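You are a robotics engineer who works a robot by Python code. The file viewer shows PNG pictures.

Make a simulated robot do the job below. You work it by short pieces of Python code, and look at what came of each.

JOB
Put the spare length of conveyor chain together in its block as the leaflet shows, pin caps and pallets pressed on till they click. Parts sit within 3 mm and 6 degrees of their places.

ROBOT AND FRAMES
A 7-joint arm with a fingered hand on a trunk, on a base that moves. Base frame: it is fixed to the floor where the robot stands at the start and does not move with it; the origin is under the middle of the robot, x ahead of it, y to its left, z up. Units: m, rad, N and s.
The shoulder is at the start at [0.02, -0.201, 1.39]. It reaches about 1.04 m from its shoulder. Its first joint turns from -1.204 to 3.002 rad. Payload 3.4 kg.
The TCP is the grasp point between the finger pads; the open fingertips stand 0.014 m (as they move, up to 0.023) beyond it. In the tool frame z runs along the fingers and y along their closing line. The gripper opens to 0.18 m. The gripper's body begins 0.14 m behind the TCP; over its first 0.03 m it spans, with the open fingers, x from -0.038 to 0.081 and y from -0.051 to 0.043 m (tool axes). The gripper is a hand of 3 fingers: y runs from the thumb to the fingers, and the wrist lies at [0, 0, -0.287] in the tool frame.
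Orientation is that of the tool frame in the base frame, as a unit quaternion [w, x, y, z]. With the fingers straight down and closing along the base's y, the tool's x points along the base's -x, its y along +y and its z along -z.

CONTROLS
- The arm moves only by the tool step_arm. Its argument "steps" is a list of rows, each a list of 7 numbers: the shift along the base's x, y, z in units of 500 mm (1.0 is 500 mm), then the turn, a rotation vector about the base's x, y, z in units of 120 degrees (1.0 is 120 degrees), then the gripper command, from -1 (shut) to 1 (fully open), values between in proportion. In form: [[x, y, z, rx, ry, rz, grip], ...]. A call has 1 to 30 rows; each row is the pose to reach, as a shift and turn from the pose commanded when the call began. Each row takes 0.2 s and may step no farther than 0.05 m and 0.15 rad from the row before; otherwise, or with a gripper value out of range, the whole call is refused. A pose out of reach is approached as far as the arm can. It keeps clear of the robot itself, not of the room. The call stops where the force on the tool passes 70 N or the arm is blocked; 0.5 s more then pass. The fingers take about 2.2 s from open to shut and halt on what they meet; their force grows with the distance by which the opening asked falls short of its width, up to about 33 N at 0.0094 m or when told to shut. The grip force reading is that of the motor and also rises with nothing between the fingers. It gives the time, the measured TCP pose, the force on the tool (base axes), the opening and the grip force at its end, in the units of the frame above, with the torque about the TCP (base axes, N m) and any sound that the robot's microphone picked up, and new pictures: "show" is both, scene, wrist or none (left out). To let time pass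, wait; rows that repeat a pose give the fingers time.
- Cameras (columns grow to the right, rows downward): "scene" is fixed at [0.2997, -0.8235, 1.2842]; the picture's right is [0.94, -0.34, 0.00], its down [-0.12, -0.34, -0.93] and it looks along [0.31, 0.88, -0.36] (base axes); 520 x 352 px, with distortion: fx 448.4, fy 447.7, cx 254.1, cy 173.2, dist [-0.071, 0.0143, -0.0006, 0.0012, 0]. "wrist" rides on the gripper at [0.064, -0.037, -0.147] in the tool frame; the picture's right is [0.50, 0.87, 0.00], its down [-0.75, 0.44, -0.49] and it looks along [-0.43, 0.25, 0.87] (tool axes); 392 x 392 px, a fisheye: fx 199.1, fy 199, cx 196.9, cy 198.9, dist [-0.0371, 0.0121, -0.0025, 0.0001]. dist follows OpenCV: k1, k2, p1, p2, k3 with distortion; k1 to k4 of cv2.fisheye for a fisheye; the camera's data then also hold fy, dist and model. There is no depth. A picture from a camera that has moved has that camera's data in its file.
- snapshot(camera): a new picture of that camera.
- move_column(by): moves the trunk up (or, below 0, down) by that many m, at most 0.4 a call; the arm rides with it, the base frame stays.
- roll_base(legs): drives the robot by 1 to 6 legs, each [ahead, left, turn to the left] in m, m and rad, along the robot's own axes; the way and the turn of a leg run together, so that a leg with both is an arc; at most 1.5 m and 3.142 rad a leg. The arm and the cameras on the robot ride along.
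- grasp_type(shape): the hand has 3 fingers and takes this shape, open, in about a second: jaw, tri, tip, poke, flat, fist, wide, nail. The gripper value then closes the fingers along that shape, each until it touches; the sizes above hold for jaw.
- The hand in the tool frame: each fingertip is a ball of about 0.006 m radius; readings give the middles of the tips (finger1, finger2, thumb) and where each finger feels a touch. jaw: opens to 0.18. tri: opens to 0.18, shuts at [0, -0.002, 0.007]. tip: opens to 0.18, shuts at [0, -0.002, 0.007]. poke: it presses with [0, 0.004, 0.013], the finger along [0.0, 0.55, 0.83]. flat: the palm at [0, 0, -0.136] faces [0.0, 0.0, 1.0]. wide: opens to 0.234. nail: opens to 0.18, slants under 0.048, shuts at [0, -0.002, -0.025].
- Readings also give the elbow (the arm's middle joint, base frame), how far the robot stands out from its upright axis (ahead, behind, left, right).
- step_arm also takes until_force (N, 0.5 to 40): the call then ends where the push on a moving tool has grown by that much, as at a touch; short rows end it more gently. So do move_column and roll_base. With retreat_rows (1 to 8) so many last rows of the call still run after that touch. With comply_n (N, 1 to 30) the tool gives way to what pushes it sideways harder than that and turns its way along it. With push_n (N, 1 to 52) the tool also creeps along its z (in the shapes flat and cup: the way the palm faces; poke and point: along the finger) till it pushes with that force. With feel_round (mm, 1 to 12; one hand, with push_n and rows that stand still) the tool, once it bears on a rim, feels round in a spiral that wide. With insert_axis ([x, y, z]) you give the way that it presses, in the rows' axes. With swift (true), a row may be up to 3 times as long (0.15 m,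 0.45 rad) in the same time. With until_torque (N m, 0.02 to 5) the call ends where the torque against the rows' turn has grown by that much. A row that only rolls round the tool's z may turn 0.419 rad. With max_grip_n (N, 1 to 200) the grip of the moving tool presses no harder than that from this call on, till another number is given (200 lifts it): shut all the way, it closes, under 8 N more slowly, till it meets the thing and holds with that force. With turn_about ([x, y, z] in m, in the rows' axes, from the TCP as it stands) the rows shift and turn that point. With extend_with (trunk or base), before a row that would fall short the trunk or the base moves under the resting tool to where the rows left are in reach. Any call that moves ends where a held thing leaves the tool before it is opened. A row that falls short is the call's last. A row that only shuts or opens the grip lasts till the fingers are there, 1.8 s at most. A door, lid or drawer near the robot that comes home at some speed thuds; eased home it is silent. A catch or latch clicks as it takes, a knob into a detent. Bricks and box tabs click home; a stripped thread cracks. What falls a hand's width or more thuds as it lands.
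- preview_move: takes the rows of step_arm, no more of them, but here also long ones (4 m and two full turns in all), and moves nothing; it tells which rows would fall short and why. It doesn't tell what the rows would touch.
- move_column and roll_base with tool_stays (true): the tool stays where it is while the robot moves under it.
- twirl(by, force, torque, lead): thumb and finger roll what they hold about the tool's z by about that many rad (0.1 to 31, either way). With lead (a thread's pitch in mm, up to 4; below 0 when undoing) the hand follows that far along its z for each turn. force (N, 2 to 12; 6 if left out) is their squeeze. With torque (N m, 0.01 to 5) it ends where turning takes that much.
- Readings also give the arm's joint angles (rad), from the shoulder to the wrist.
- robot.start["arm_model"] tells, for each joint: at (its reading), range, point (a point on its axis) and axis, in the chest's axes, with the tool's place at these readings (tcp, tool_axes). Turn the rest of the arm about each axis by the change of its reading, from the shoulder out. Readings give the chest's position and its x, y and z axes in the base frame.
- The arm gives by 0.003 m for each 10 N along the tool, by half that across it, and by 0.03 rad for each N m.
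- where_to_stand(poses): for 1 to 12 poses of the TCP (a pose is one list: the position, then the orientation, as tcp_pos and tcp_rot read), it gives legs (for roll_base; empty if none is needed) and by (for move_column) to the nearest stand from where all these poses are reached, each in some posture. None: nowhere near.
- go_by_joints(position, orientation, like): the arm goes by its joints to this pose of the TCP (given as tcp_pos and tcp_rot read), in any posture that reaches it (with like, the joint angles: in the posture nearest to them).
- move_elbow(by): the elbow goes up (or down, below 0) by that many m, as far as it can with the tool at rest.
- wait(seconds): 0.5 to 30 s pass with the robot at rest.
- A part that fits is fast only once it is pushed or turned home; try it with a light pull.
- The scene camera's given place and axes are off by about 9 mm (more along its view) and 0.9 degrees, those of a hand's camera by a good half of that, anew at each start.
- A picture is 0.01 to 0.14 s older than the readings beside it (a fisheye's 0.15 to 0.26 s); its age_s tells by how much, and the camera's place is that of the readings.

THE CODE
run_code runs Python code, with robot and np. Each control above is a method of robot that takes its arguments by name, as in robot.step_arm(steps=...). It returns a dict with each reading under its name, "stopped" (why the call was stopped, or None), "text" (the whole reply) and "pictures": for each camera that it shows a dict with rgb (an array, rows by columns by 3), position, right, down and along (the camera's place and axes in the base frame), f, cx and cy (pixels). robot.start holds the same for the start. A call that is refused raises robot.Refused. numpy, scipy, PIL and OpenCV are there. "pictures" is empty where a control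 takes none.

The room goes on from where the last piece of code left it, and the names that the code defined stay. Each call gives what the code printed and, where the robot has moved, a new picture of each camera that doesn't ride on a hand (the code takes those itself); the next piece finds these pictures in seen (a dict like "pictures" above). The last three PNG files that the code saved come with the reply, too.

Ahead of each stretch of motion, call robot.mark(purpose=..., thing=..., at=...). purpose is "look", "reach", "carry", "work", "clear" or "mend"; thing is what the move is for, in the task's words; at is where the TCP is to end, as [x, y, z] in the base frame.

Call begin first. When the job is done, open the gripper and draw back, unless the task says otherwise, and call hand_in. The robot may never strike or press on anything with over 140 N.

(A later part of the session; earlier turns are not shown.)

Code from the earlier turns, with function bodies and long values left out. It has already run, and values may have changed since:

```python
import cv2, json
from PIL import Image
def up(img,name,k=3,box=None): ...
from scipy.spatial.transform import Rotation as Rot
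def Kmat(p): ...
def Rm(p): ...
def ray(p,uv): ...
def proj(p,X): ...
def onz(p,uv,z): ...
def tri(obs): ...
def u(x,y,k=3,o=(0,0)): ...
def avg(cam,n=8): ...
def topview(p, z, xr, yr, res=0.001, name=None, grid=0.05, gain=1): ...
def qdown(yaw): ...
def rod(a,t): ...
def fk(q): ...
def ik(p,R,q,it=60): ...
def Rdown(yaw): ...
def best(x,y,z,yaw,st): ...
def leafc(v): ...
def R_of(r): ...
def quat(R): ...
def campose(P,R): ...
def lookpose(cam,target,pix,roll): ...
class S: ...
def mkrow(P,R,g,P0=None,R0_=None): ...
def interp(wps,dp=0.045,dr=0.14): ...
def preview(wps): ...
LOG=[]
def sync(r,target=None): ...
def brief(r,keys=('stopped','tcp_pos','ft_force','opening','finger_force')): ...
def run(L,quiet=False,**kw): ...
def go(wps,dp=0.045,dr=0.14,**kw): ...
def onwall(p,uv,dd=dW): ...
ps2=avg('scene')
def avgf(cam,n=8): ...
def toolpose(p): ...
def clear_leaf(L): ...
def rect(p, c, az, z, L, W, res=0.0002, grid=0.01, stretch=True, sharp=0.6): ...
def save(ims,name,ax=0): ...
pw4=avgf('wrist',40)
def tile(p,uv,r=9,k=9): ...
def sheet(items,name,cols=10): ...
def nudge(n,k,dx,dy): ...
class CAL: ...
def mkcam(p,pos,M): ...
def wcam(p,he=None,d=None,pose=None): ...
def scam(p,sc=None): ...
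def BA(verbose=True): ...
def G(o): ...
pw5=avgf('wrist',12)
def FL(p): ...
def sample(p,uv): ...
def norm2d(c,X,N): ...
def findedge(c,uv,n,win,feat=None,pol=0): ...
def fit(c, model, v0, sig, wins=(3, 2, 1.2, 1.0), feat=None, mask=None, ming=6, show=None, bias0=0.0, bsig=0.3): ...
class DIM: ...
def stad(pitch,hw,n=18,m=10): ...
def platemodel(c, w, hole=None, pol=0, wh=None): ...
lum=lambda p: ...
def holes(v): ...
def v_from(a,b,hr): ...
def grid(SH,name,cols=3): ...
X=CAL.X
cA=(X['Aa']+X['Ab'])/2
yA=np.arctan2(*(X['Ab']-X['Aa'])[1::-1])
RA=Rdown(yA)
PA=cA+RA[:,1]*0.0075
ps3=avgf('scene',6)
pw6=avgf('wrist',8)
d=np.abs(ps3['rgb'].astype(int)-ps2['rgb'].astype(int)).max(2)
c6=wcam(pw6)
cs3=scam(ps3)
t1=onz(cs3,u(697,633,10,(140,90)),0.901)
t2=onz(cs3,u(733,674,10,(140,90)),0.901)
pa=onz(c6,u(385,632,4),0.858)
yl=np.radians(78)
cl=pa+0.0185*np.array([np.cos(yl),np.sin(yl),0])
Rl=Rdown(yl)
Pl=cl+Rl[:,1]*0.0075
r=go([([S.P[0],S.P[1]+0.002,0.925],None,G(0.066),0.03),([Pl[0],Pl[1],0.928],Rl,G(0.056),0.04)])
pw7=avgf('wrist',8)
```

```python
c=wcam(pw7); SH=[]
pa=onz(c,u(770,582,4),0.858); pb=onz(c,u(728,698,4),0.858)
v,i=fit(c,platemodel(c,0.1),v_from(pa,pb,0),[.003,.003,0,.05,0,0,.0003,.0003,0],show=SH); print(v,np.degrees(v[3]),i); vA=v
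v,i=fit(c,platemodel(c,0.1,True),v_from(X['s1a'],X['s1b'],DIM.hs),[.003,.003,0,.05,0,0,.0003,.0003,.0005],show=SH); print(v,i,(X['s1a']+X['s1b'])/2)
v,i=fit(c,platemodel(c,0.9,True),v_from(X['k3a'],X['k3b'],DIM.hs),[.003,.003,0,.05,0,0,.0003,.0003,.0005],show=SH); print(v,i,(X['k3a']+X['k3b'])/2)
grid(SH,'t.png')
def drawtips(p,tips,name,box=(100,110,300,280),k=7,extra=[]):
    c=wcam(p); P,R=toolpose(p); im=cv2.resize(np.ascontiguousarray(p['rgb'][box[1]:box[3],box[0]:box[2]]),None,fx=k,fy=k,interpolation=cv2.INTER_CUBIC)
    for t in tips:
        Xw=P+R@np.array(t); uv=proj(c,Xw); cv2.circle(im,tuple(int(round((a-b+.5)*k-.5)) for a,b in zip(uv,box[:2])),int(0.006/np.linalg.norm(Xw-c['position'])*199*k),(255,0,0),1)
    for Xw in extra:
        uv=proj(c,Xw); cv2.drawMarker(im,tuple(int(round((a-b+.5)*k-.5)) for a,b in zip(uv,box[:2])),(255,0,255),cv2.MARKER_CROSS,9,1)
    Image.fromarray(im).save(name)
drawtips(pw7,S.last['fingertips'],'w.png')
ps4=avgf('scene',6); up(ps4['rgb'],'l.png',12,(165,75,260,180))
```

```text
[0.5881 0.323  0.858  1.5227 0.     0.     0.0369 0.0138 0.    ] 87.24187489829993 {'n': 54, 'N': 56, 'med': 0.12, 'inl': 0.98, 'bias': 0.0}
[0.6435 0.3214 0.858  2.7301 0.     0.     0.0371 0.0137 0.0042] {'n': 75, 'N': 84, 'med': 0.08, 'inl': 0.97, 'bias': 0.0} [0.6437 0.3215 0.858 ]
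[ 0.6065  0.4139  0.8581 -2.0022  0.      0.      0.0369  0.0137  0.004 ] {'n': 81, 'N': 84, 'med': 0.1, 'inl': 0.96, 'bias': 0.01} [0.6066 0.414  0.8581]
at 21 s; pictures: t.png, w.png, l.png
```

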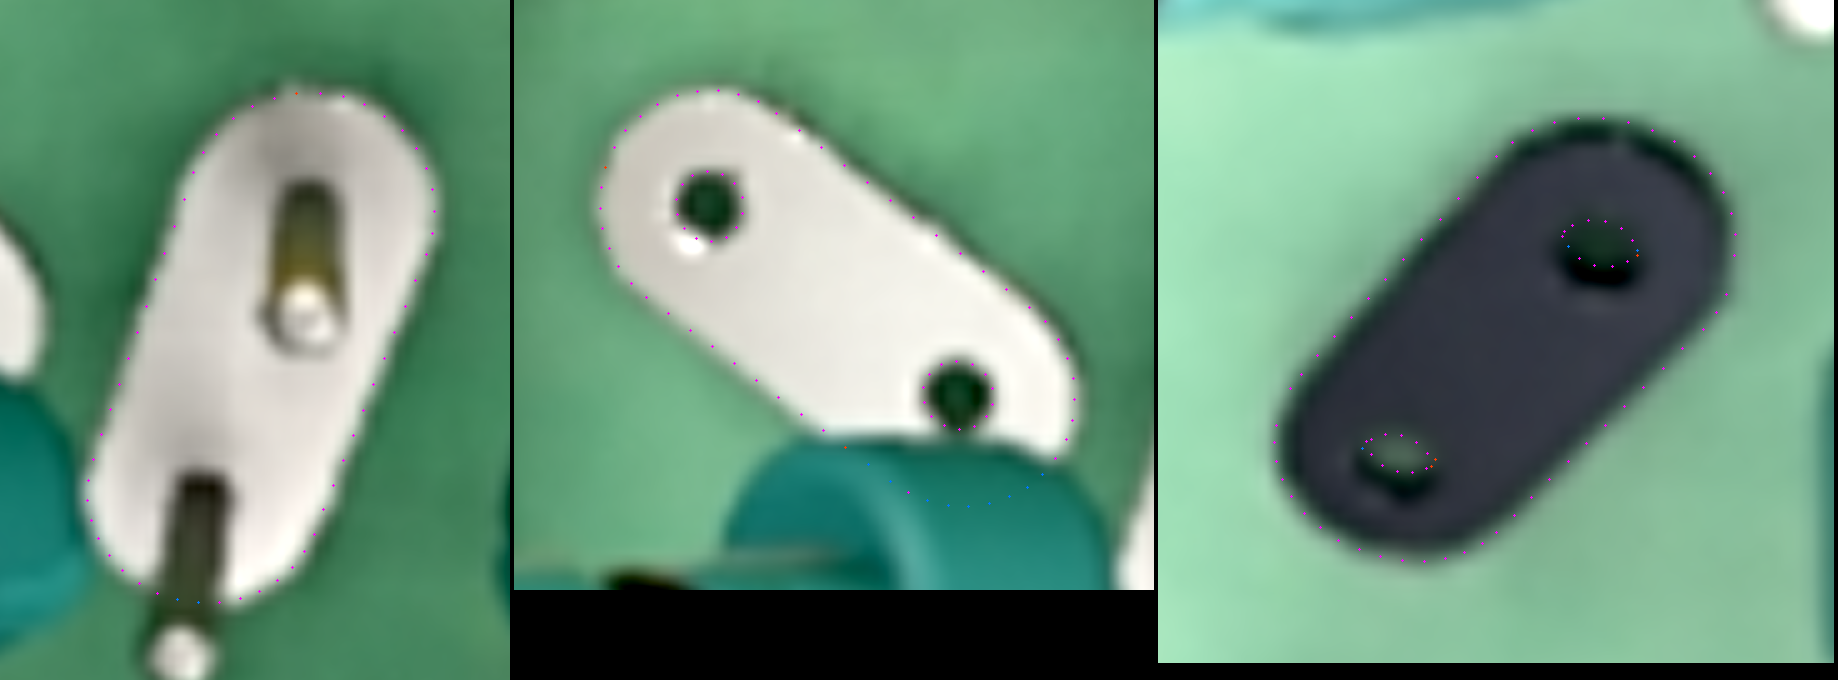

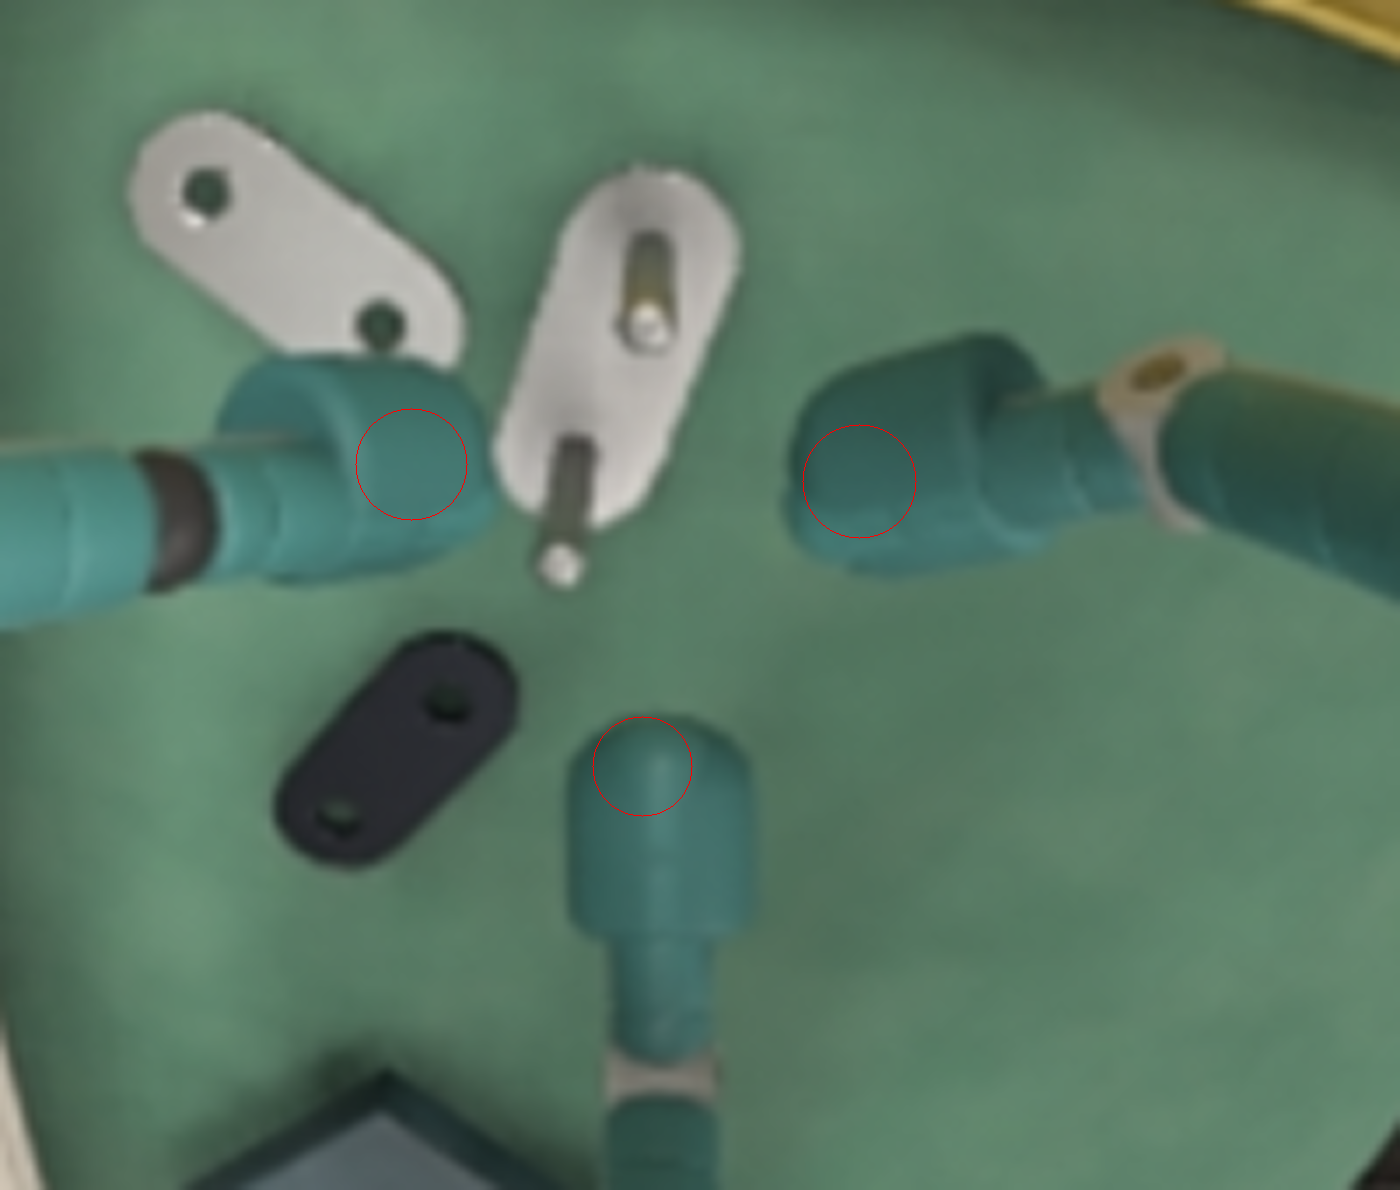

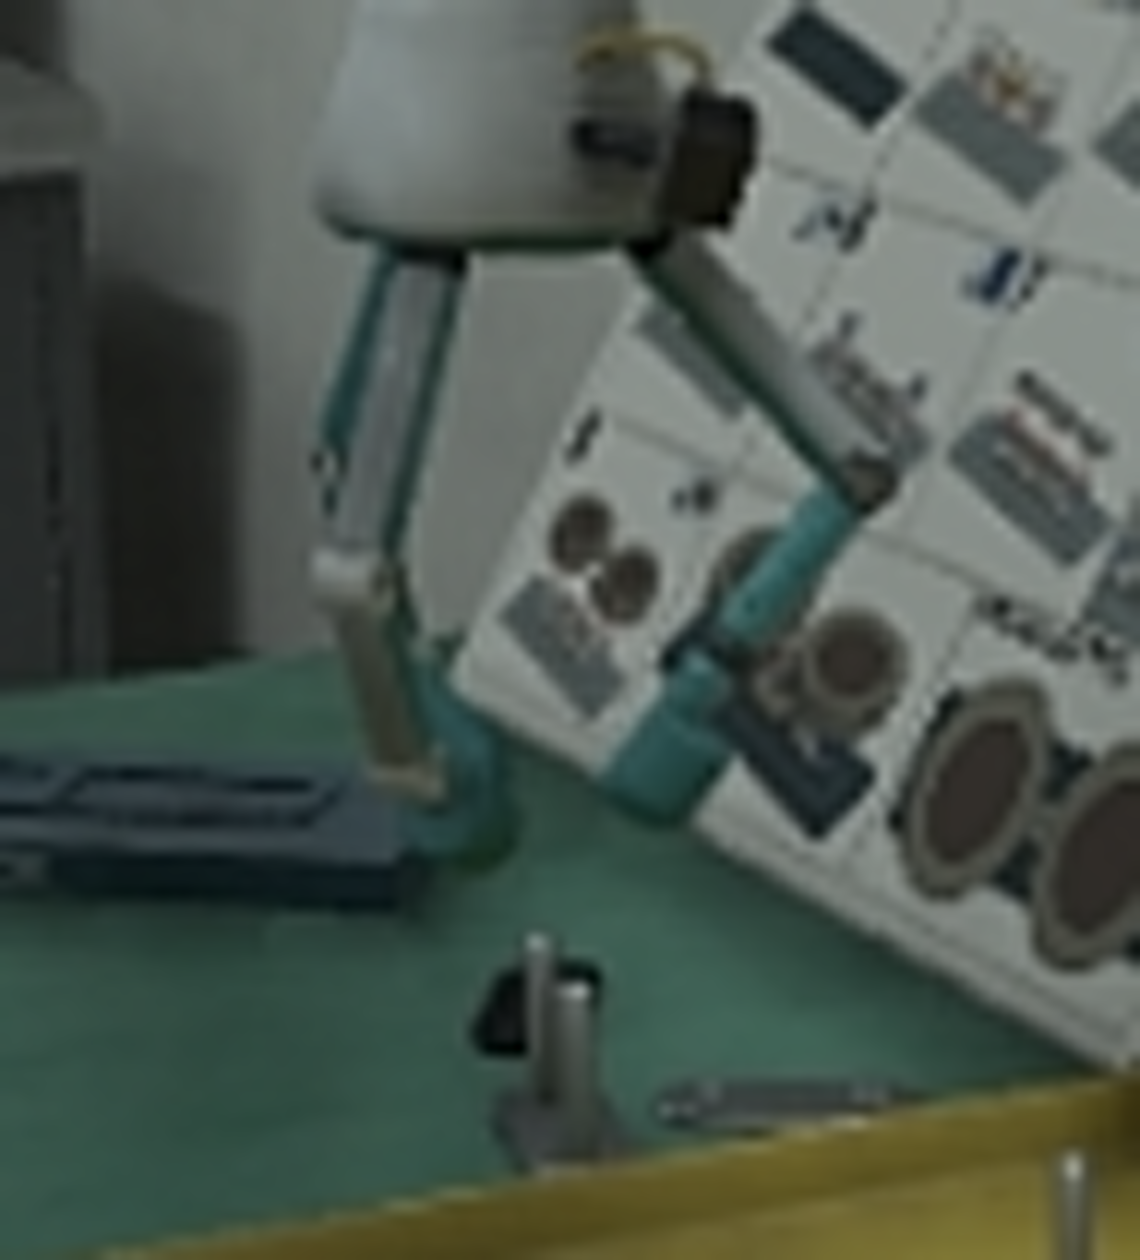

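```python
def belief(p,w=0.5):
    # fuse tracked command with the two noisy readings, return calibrated camera at that belief
    P,R=toolpose(p); Pm=(P+np.array(S.last['tcp_pos']))/2
    S.P=S.P+w*(Pm-S.P); return S.P
def line(P1,R1,g1,n,P0=None,R0_=None,g0=None,gpow=1.0):
    P0=S.P if P0 is None else np.array(P0,float); R0_=S.R if R0_ is None else R0_; g0=S.g if g0 is None else g0
    R1=R0_ if R1 is None else R1; g1=g0 if g1 is None else g1; rv=Rot.from_matrix(R1@R0_.T).as_rotvec()
    return [(P0+(np.array(P1,float)-P0)*i/n,Rot.from_rotvec(rv*i/n).as_matrix()@R0_,g0+(g1-g0)*min(1,i/n/gpow)) for i in range(1,n+1)]
def path(*segs):
    L=[]
    for sg in segs:
        P1,R1,g1,n=sg[:4]; st=L[-1] if L else (S.P,S.R,S.g)
        L+=line(P1,R1,g1,n,*st,*(sg[4:]))
    return L
S.P=toolpose(pw7)[0].copy(); S.P[2]-=0.0007
hA=holes(vA); pin=hA[1]; psi=vA[3]-np.radians(30); Rg=Rdown(psi); print(pin,np.degrees(psi))
robot.mark(purpose='reach',thing='first steel pin link',at=[pin[0],pin[1],0.886])
r=robot.grasp_type(shape='tip'); S.last=r; S.g=1.0; print(r['fingertips'],r['tcp_pos'])
r=run(path(([pin[0],pin[1],0.922],Rg,G(0.026),10))); print(r['fingertips'],r['time'])
pw8=avgf('wrist',8); print(toolpose(pw8)[0],S.P)
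drawtips(pw8,r['fingertips'],'w.png',extra=[hA[0],hA[1],hA[0]+[0,0,.042],hA[1]+[0,0,.042]])
ps4=avgf('scene',6); up(ps4['rgb'],'l.png',12,(165,75,260,180))
```

```text
[0.589  0.3414 0.858 ] 57.241874898299926
[[0.0822, 0.0471, 0.0081], [-0.0783, 0.0459, 0.0083], [-0.0001, -0.0949, 0.008]] [0.5829, 0.3191, 0.927]
{'stopped': None, 'tcp_pos': [0.5897, 0.3429, 0.9196], 'ft_force': [0.6, 0.5, -0.4], 'opening': 0.0245, 'finger_force': 0.1}
   joints allow a turn about the tool's z of : [0.873, -5.061]
[[0.0107, 0.007, 0.0049], [-0.0118, 0.0075, 0.0054], [-0.0001, -0.0132, 0.0053]] 25.0
[0.5898 0.3425 0.9224] [0.589  0.3414 0.922 ]
at 25 s; pictures: scene, w.png, l.png
```

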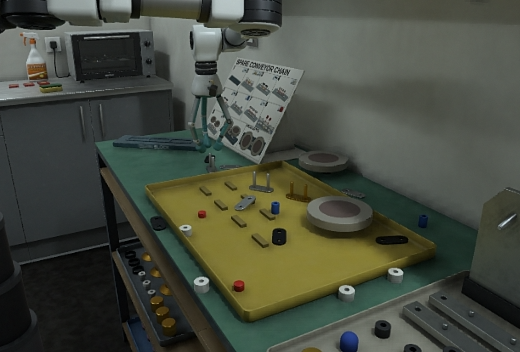

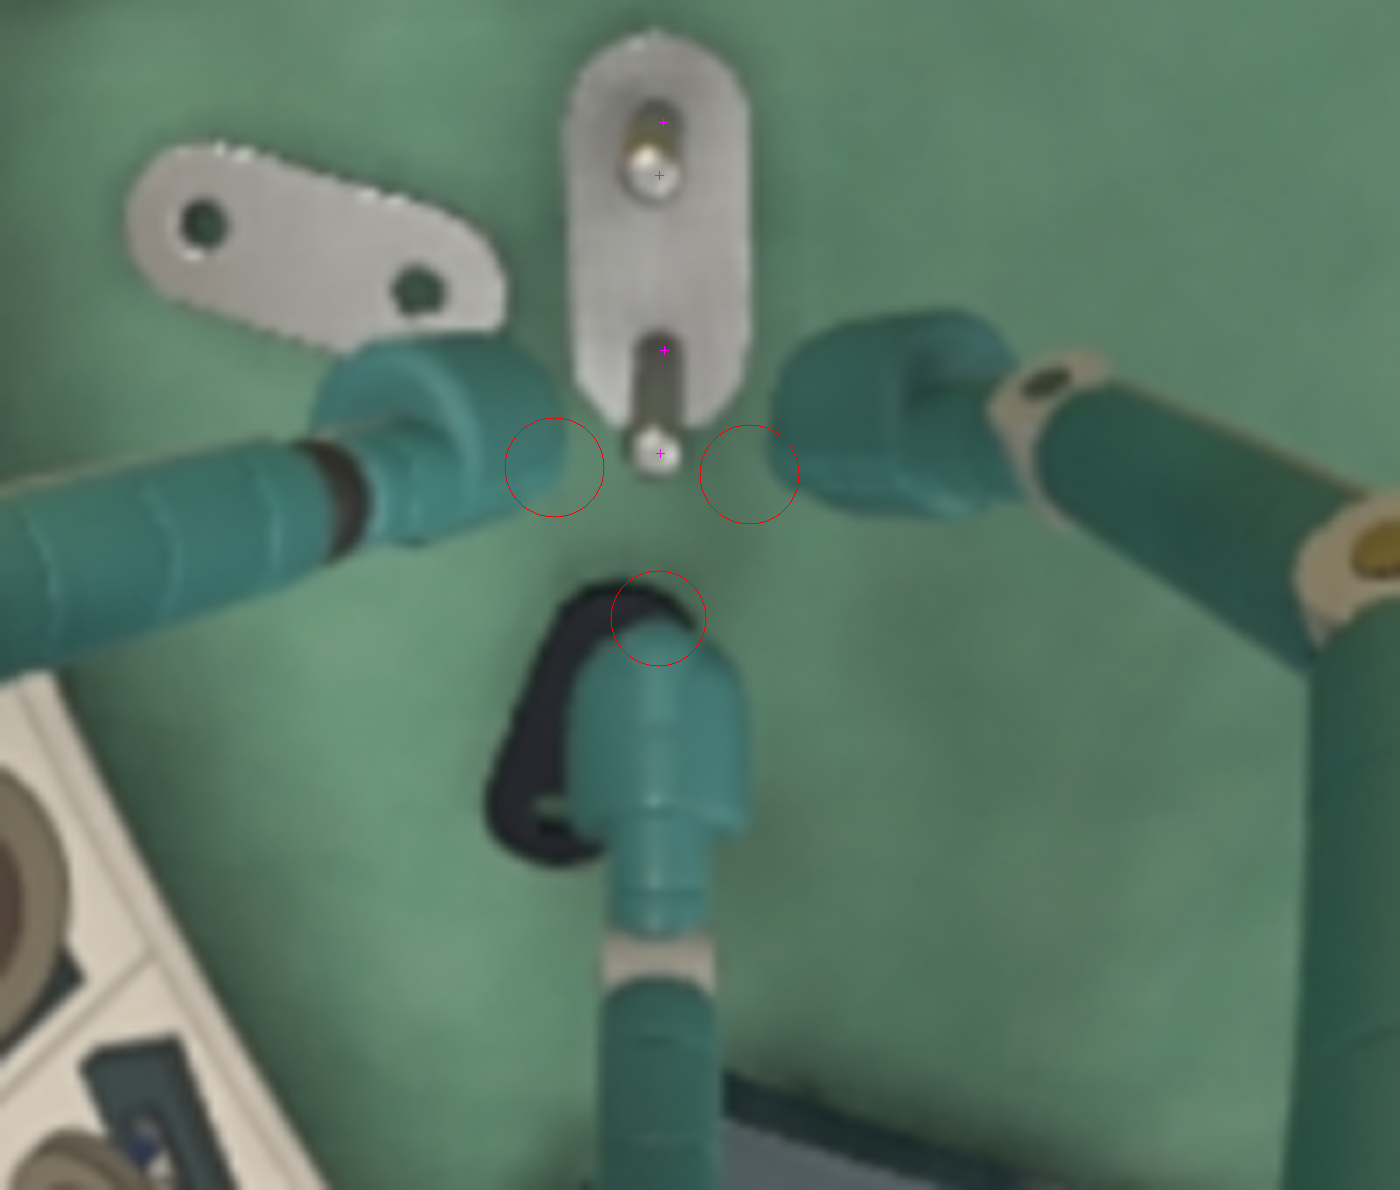

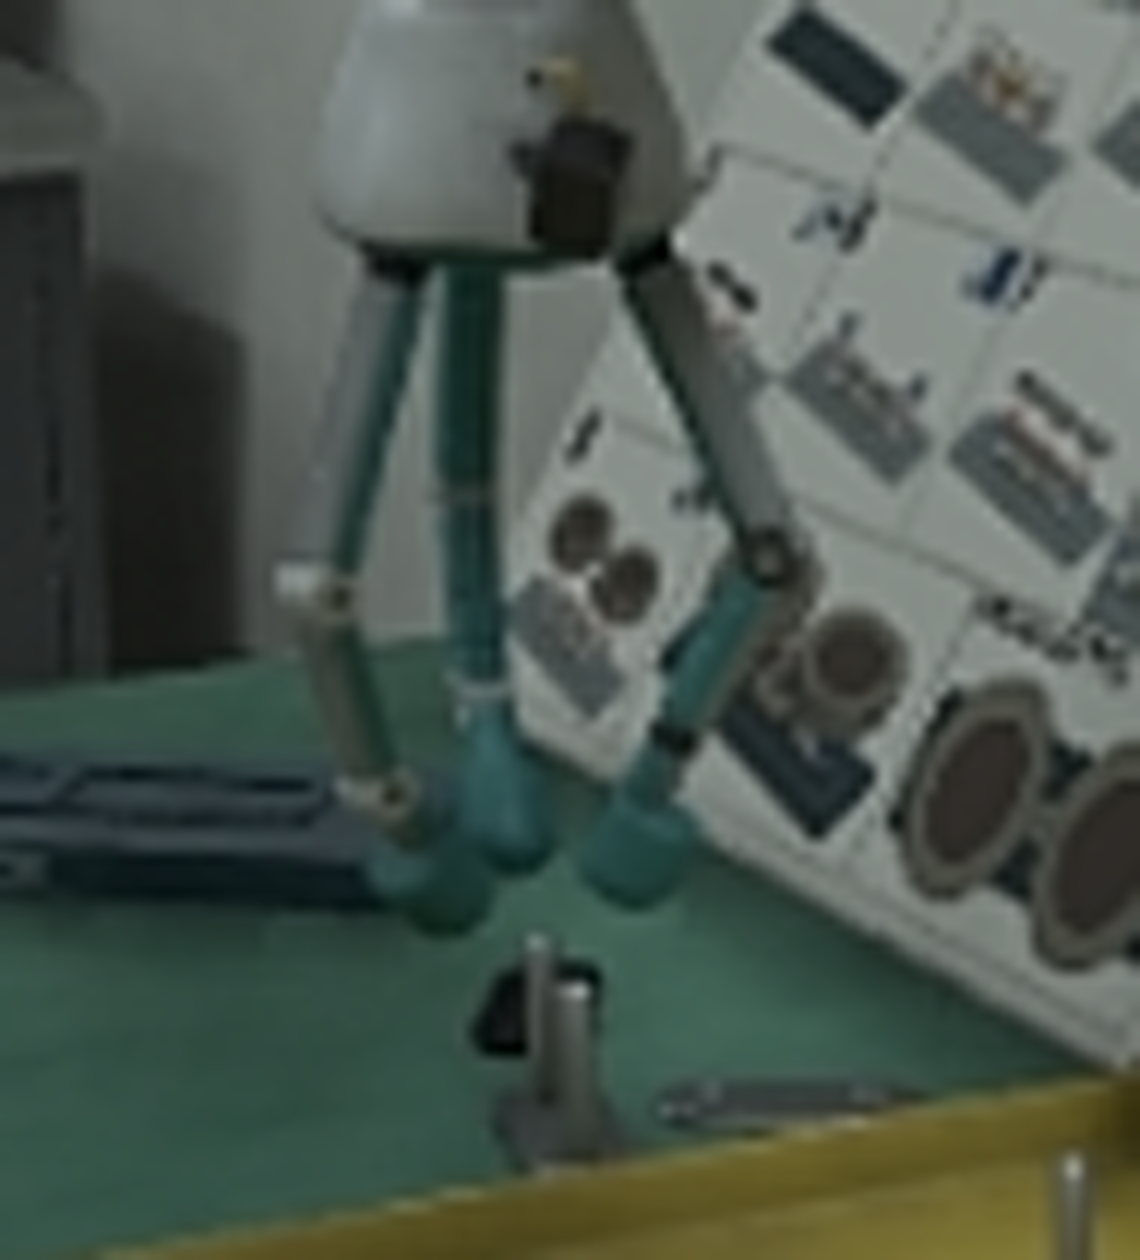

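```python
def rebase(p):
    # take this picture's pose as the belief about the commanded position (relative moves then follow the picture)
    S.P=toolpose(p)[0].copy()
c=wcam(pw8); v,i=fit(c,platemodel(c,0.1),vA,[.003,.003,0,.05,0,0,.0003,.0003,0]); print(v,i)
rebase(pw8); S.P[2]=0.9215; pin=holes(v)[1]
r=run(path(([pin[0],pin[1],0.905],None,None,2),([pin[0],pin[1],0.886],None,None,3)))
pw9=avgf('wrist',6); drawtips(pw9,r['fingertips'],'t.png'); print(r['fingertips'])
c=wcam(pw9); v9,i=fit(c,platemodel(c,0.1),v,[.003,.003,0,.05,0,0,.0003,.0003,0]); print(v9,i,toolpose(pw9)[0])
if i['inl']>0.6 and np.linalg.norm(v9[:2]-v[:2])<0.003:
    r=run(path((S.P,None,-1,1))+[(S.P,S.R,-1)]*2,max_grip_n=15); print(r['fingertips'],r['time'])
    pw10=avgf('wrist',6); drawtips(pw10,r['fingertips'],'w.png')
    c=wcam(pw10); v10,i=fit(c,platemodel(c,0.1),v,[.003,.003,0,.05,0,0,.0003,.0003,0]); print(v10,i,toolpose(pw10)[0])
```

```text
[0.589  0.3233 0.858  1.5353 0.     0.     0.0368 0.0139 0.    ] {'n': 55, 'N': 56, 'med': 0.18, 'inl': 0.95, 'bias': 0.03}
{'stopped': None, 'tcp_pos': [0.5891, 0.3416, 0.885], 'ft_force': [-0.8, -0.6, -0.1], 'opening': 0.0263, 'finger_force': 0.0}
   joints allow a turn about the tool's z of : [0.873, -5.061]
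[[0.016, 0.0094, 0.0074], [-0.0149, 0.0097, 0.0079], [0.0002, -0.0187, 0.0073]]
[0.5891 0.3223 0.858  1.5371 0.     0.     0.0366 0.0137 0.    ] {'n': 46, 'N': 56, 'med': 0.13, 'inl': 0.98, 'bias': -0.12} [0.5887 0.3412 0.8852]
{'stopped': None, 'tcp_pos': [0.5892, 0.3417, 0.8847], 'ft_force': [-0.4, 0.5, -0.5], 'opening': 0.0044, 'finger_force': 15.4}
   mean force : [0.05, -0.04, 0.1]
   touch : [[0.0033, 0.0025, 0.007], [-0.0031, 0.002, 0.0071], [0.0001, -0.0029, 0.0059]]
   joints allow a turn about the tool's z of : [0.873, -5.061]
[[0.0078, 0.0043, 0.0073], [-0.0071, 0.0047, 0.0075], [-0.0002, -0.0076, 0.0069]] 28.1
[0.5883 0.3242 0.858  1.5639 0.     0.     0.0368 0.0138 0.    ] {'n': 35, 'N': 56, 'med': 0.12, 'inl': 0.91, 'bias': -0.01} [0.5888 0.3413 0.8848]
at 28 s; pictures: scene, t.png, w.png
```

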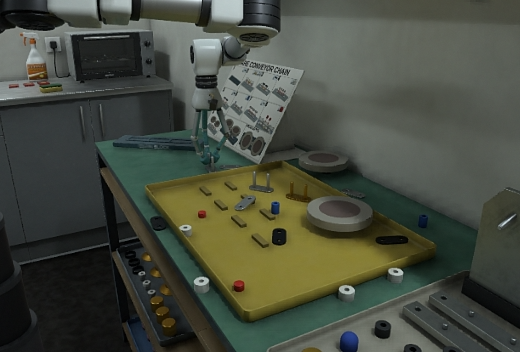

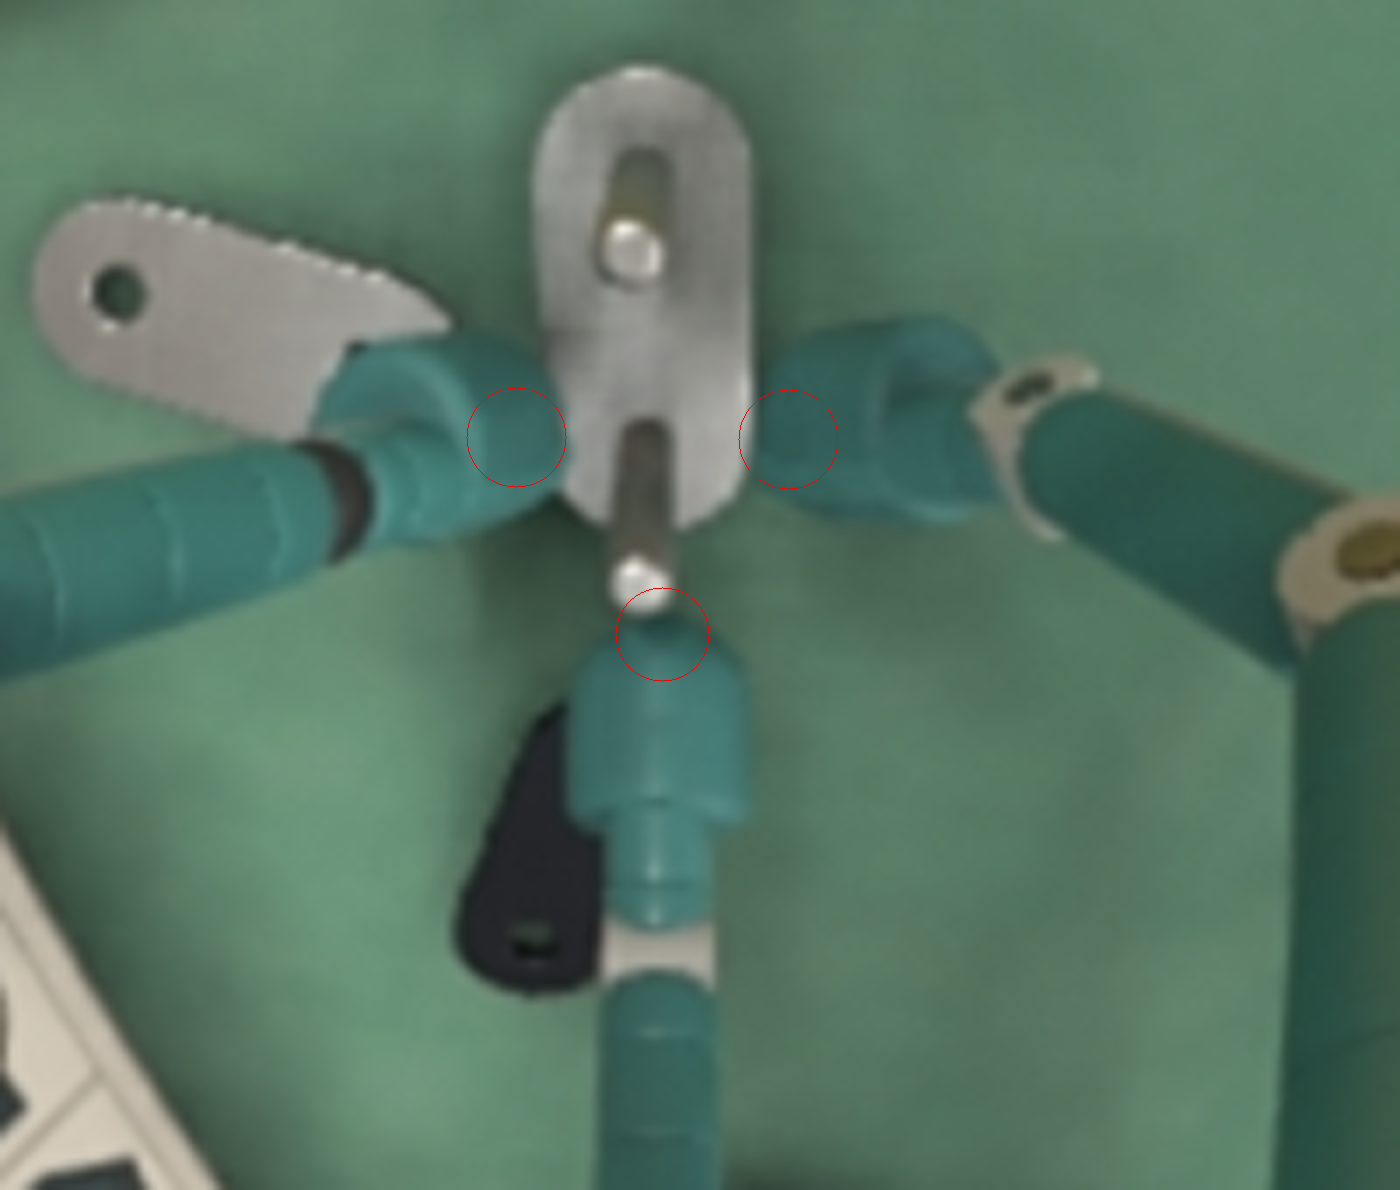

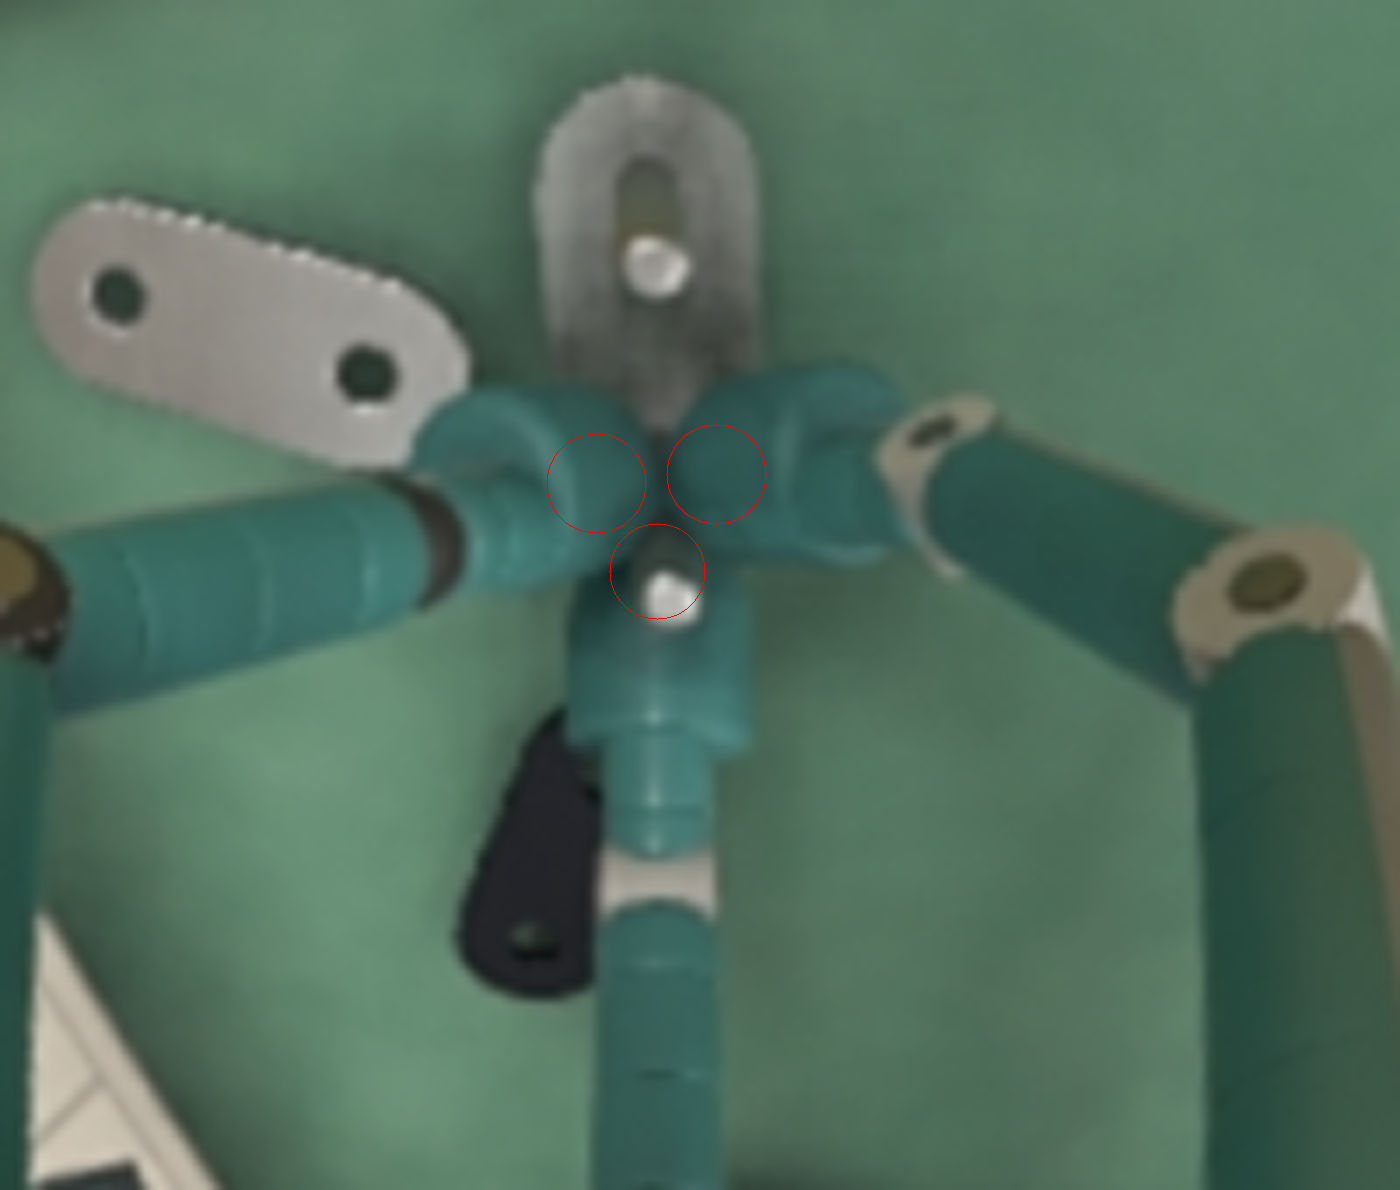

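```python
def tealmask(p,dil=2):
    f=cv2.GaussianBlur(FL(p),(0,0),0.6); s=f.sum(2)+8; m=((f[...,2]-f[...,0])/s>0.075)&((f[...,1]-f[...,0])/s>0.095)&((f[...,1]-f[...,2])/s<0.06)
    m=cv2.morphologyEx(m.astype(np.uint8),cv2.MORPH_OPEN,np.ones((4,4),np.uint8))
    m=cv2.dilate(m,cv2.getStructuringElement(cv2.MORPH_ELLIPSE,(2*dil+1,2*dil+1)))>0
    return m
def maskfn(m):
    def f(uv,X):
        q=np.round(uv).astype(int); return ~m[q[:,1].clip(0,m.shape[0]-1),q[:,0].clip(0,m.shape[1]-1)]
    return f
def blockmodel(v):
    x,y,z,az,L,W=v[:6]; a=np.linspace(-.48,.48,60); b=np.linspace(-.44,.44,24); o=np.ones
    P=np.r_[np.c_[a*L,o(60)*W/2],np.c_[a*L,-o(60)*W/2],np.c_[o(24)*L/2,b*W],np.c_[-o(24)*L/2,b*W]]
    N=np.r_[np.tile([0,1.,0],(60,1)),np.tile([0,-1.,0],(60,1)),np.tile([1.,0,0],(24,1)),np.tile([-1.,0,0],(24,1))]
    R=rod([0,0,1.],az); return np.c_[P,np.zeros(len(P))]@R.T+[x,y,z],N@R.T,np.zeros(len(P))
B=np.array([X[k] for k in('B1','B2','B3','B4')]); e=(B[0]+B[1]-B[2]-B[3])/2
vb=[*B.mean(0),np.arctan2(e[1],e[0]),np.linalg.norm(e),0.0865]; print(vb)
SH=[]; c=wcam(pw4,d=CAL.D['4']); vb,i=fit(c,blockmodel,vb,[.002,.002,0,.02,.003,.002],show=SH,bsig=0.05); print(vb,np.degrees(vb[3]),i)
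def bpt(a,b=0,z=None,v=None):
    v=vb if v is None else v; return np.array([v[0]+a*np.cos(v[3])-b*np.sin(v[3]),v[1]+a*np.sin(v[3])+b*np.cos(v[3]),v[2] if z is None else z])
im=rect(c,vb,vb[3],vb[2],0.31,0.10,0.0002)
for a in(-0.074,0,0.074):
    P,N=stad(DIM.pitch,DIM.hw); cv2.polylines(im,[np.round(np.c_[(P[:,0]+a+0.155)/0.0002,(0.05-P[:,1])/0.0002]).astype(np.int32)],True,(255,0,0),1)
save([im,SH[0]],'t.png')
psiB=vb[3]+np.radians(150); RB=Rdown(psiB); Ph=bpt(0.0555,0,0.925)
L=path(([S.P[0],S.P[1],0.905],None,None,3),([S.P[0]-0.005,S.P[1]+0.02,0.93],None,None,2),(Ph,RB,None,9))
print(robot.preview_move(steps=[mkrow(*l) for l in L])['text'])
robot.mark(purpose='carry',thing='first steel pin link',at=bpt(0.0555,0,0.899).tolist())
r=run(L); print(r['fingertips'])
pw11=avgf('wrist',12); up(pw11['rgb'],'w.png',4); print(toolpose(pw11)[0],S.P)
```

```text
[np.float64(0.4867101176438723), np.float64(0.6173247963925462), np.float64(0.8678834556721897), np.float64(-0.5572439354949398), np.float64(0.29771625123539075), 0.0865]
[ 0.4872  0.6175  0.8679 -0.5521  0.2975  0.0875] -31.635743276658403 {'n': 168, 'N': 168, 'med': 0.11, 'inl': 0.98, 'bias': -0.01}
every row is in reach
fingertips at the last pose, as now bent (base frame): [[0.534, 0.581, 0.917], [0.528, 0.593, 0.917], [0.541, 0.592, 0.918]]
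{'stopped': None, 'tcp_pos': [0.5347, 0.5865, 0.9221], 'ft_force': [-0.4, 1.0, -1.0], 'opening': 0.0043, 'finger_force': 14.9}
   touch : [[0.003, 0.0034, 0.0067], [-0.0025, 0.0022, 0.0076], [-0.0005, -0.0033, 0.0064]]
   joints allow a turn about the tool's z of : [1.92, -3.84]
[[0.0078, 0.0043, 0.0073], [-0.0055, 0.0044, 0.007], [-0.0002, -0.0076, 0.0069]]
[0.5344 0.5856 0.9212] [0.5345 0.5884 0.925 ]
at 32 s; pictures: scene, t.png, w.png
```

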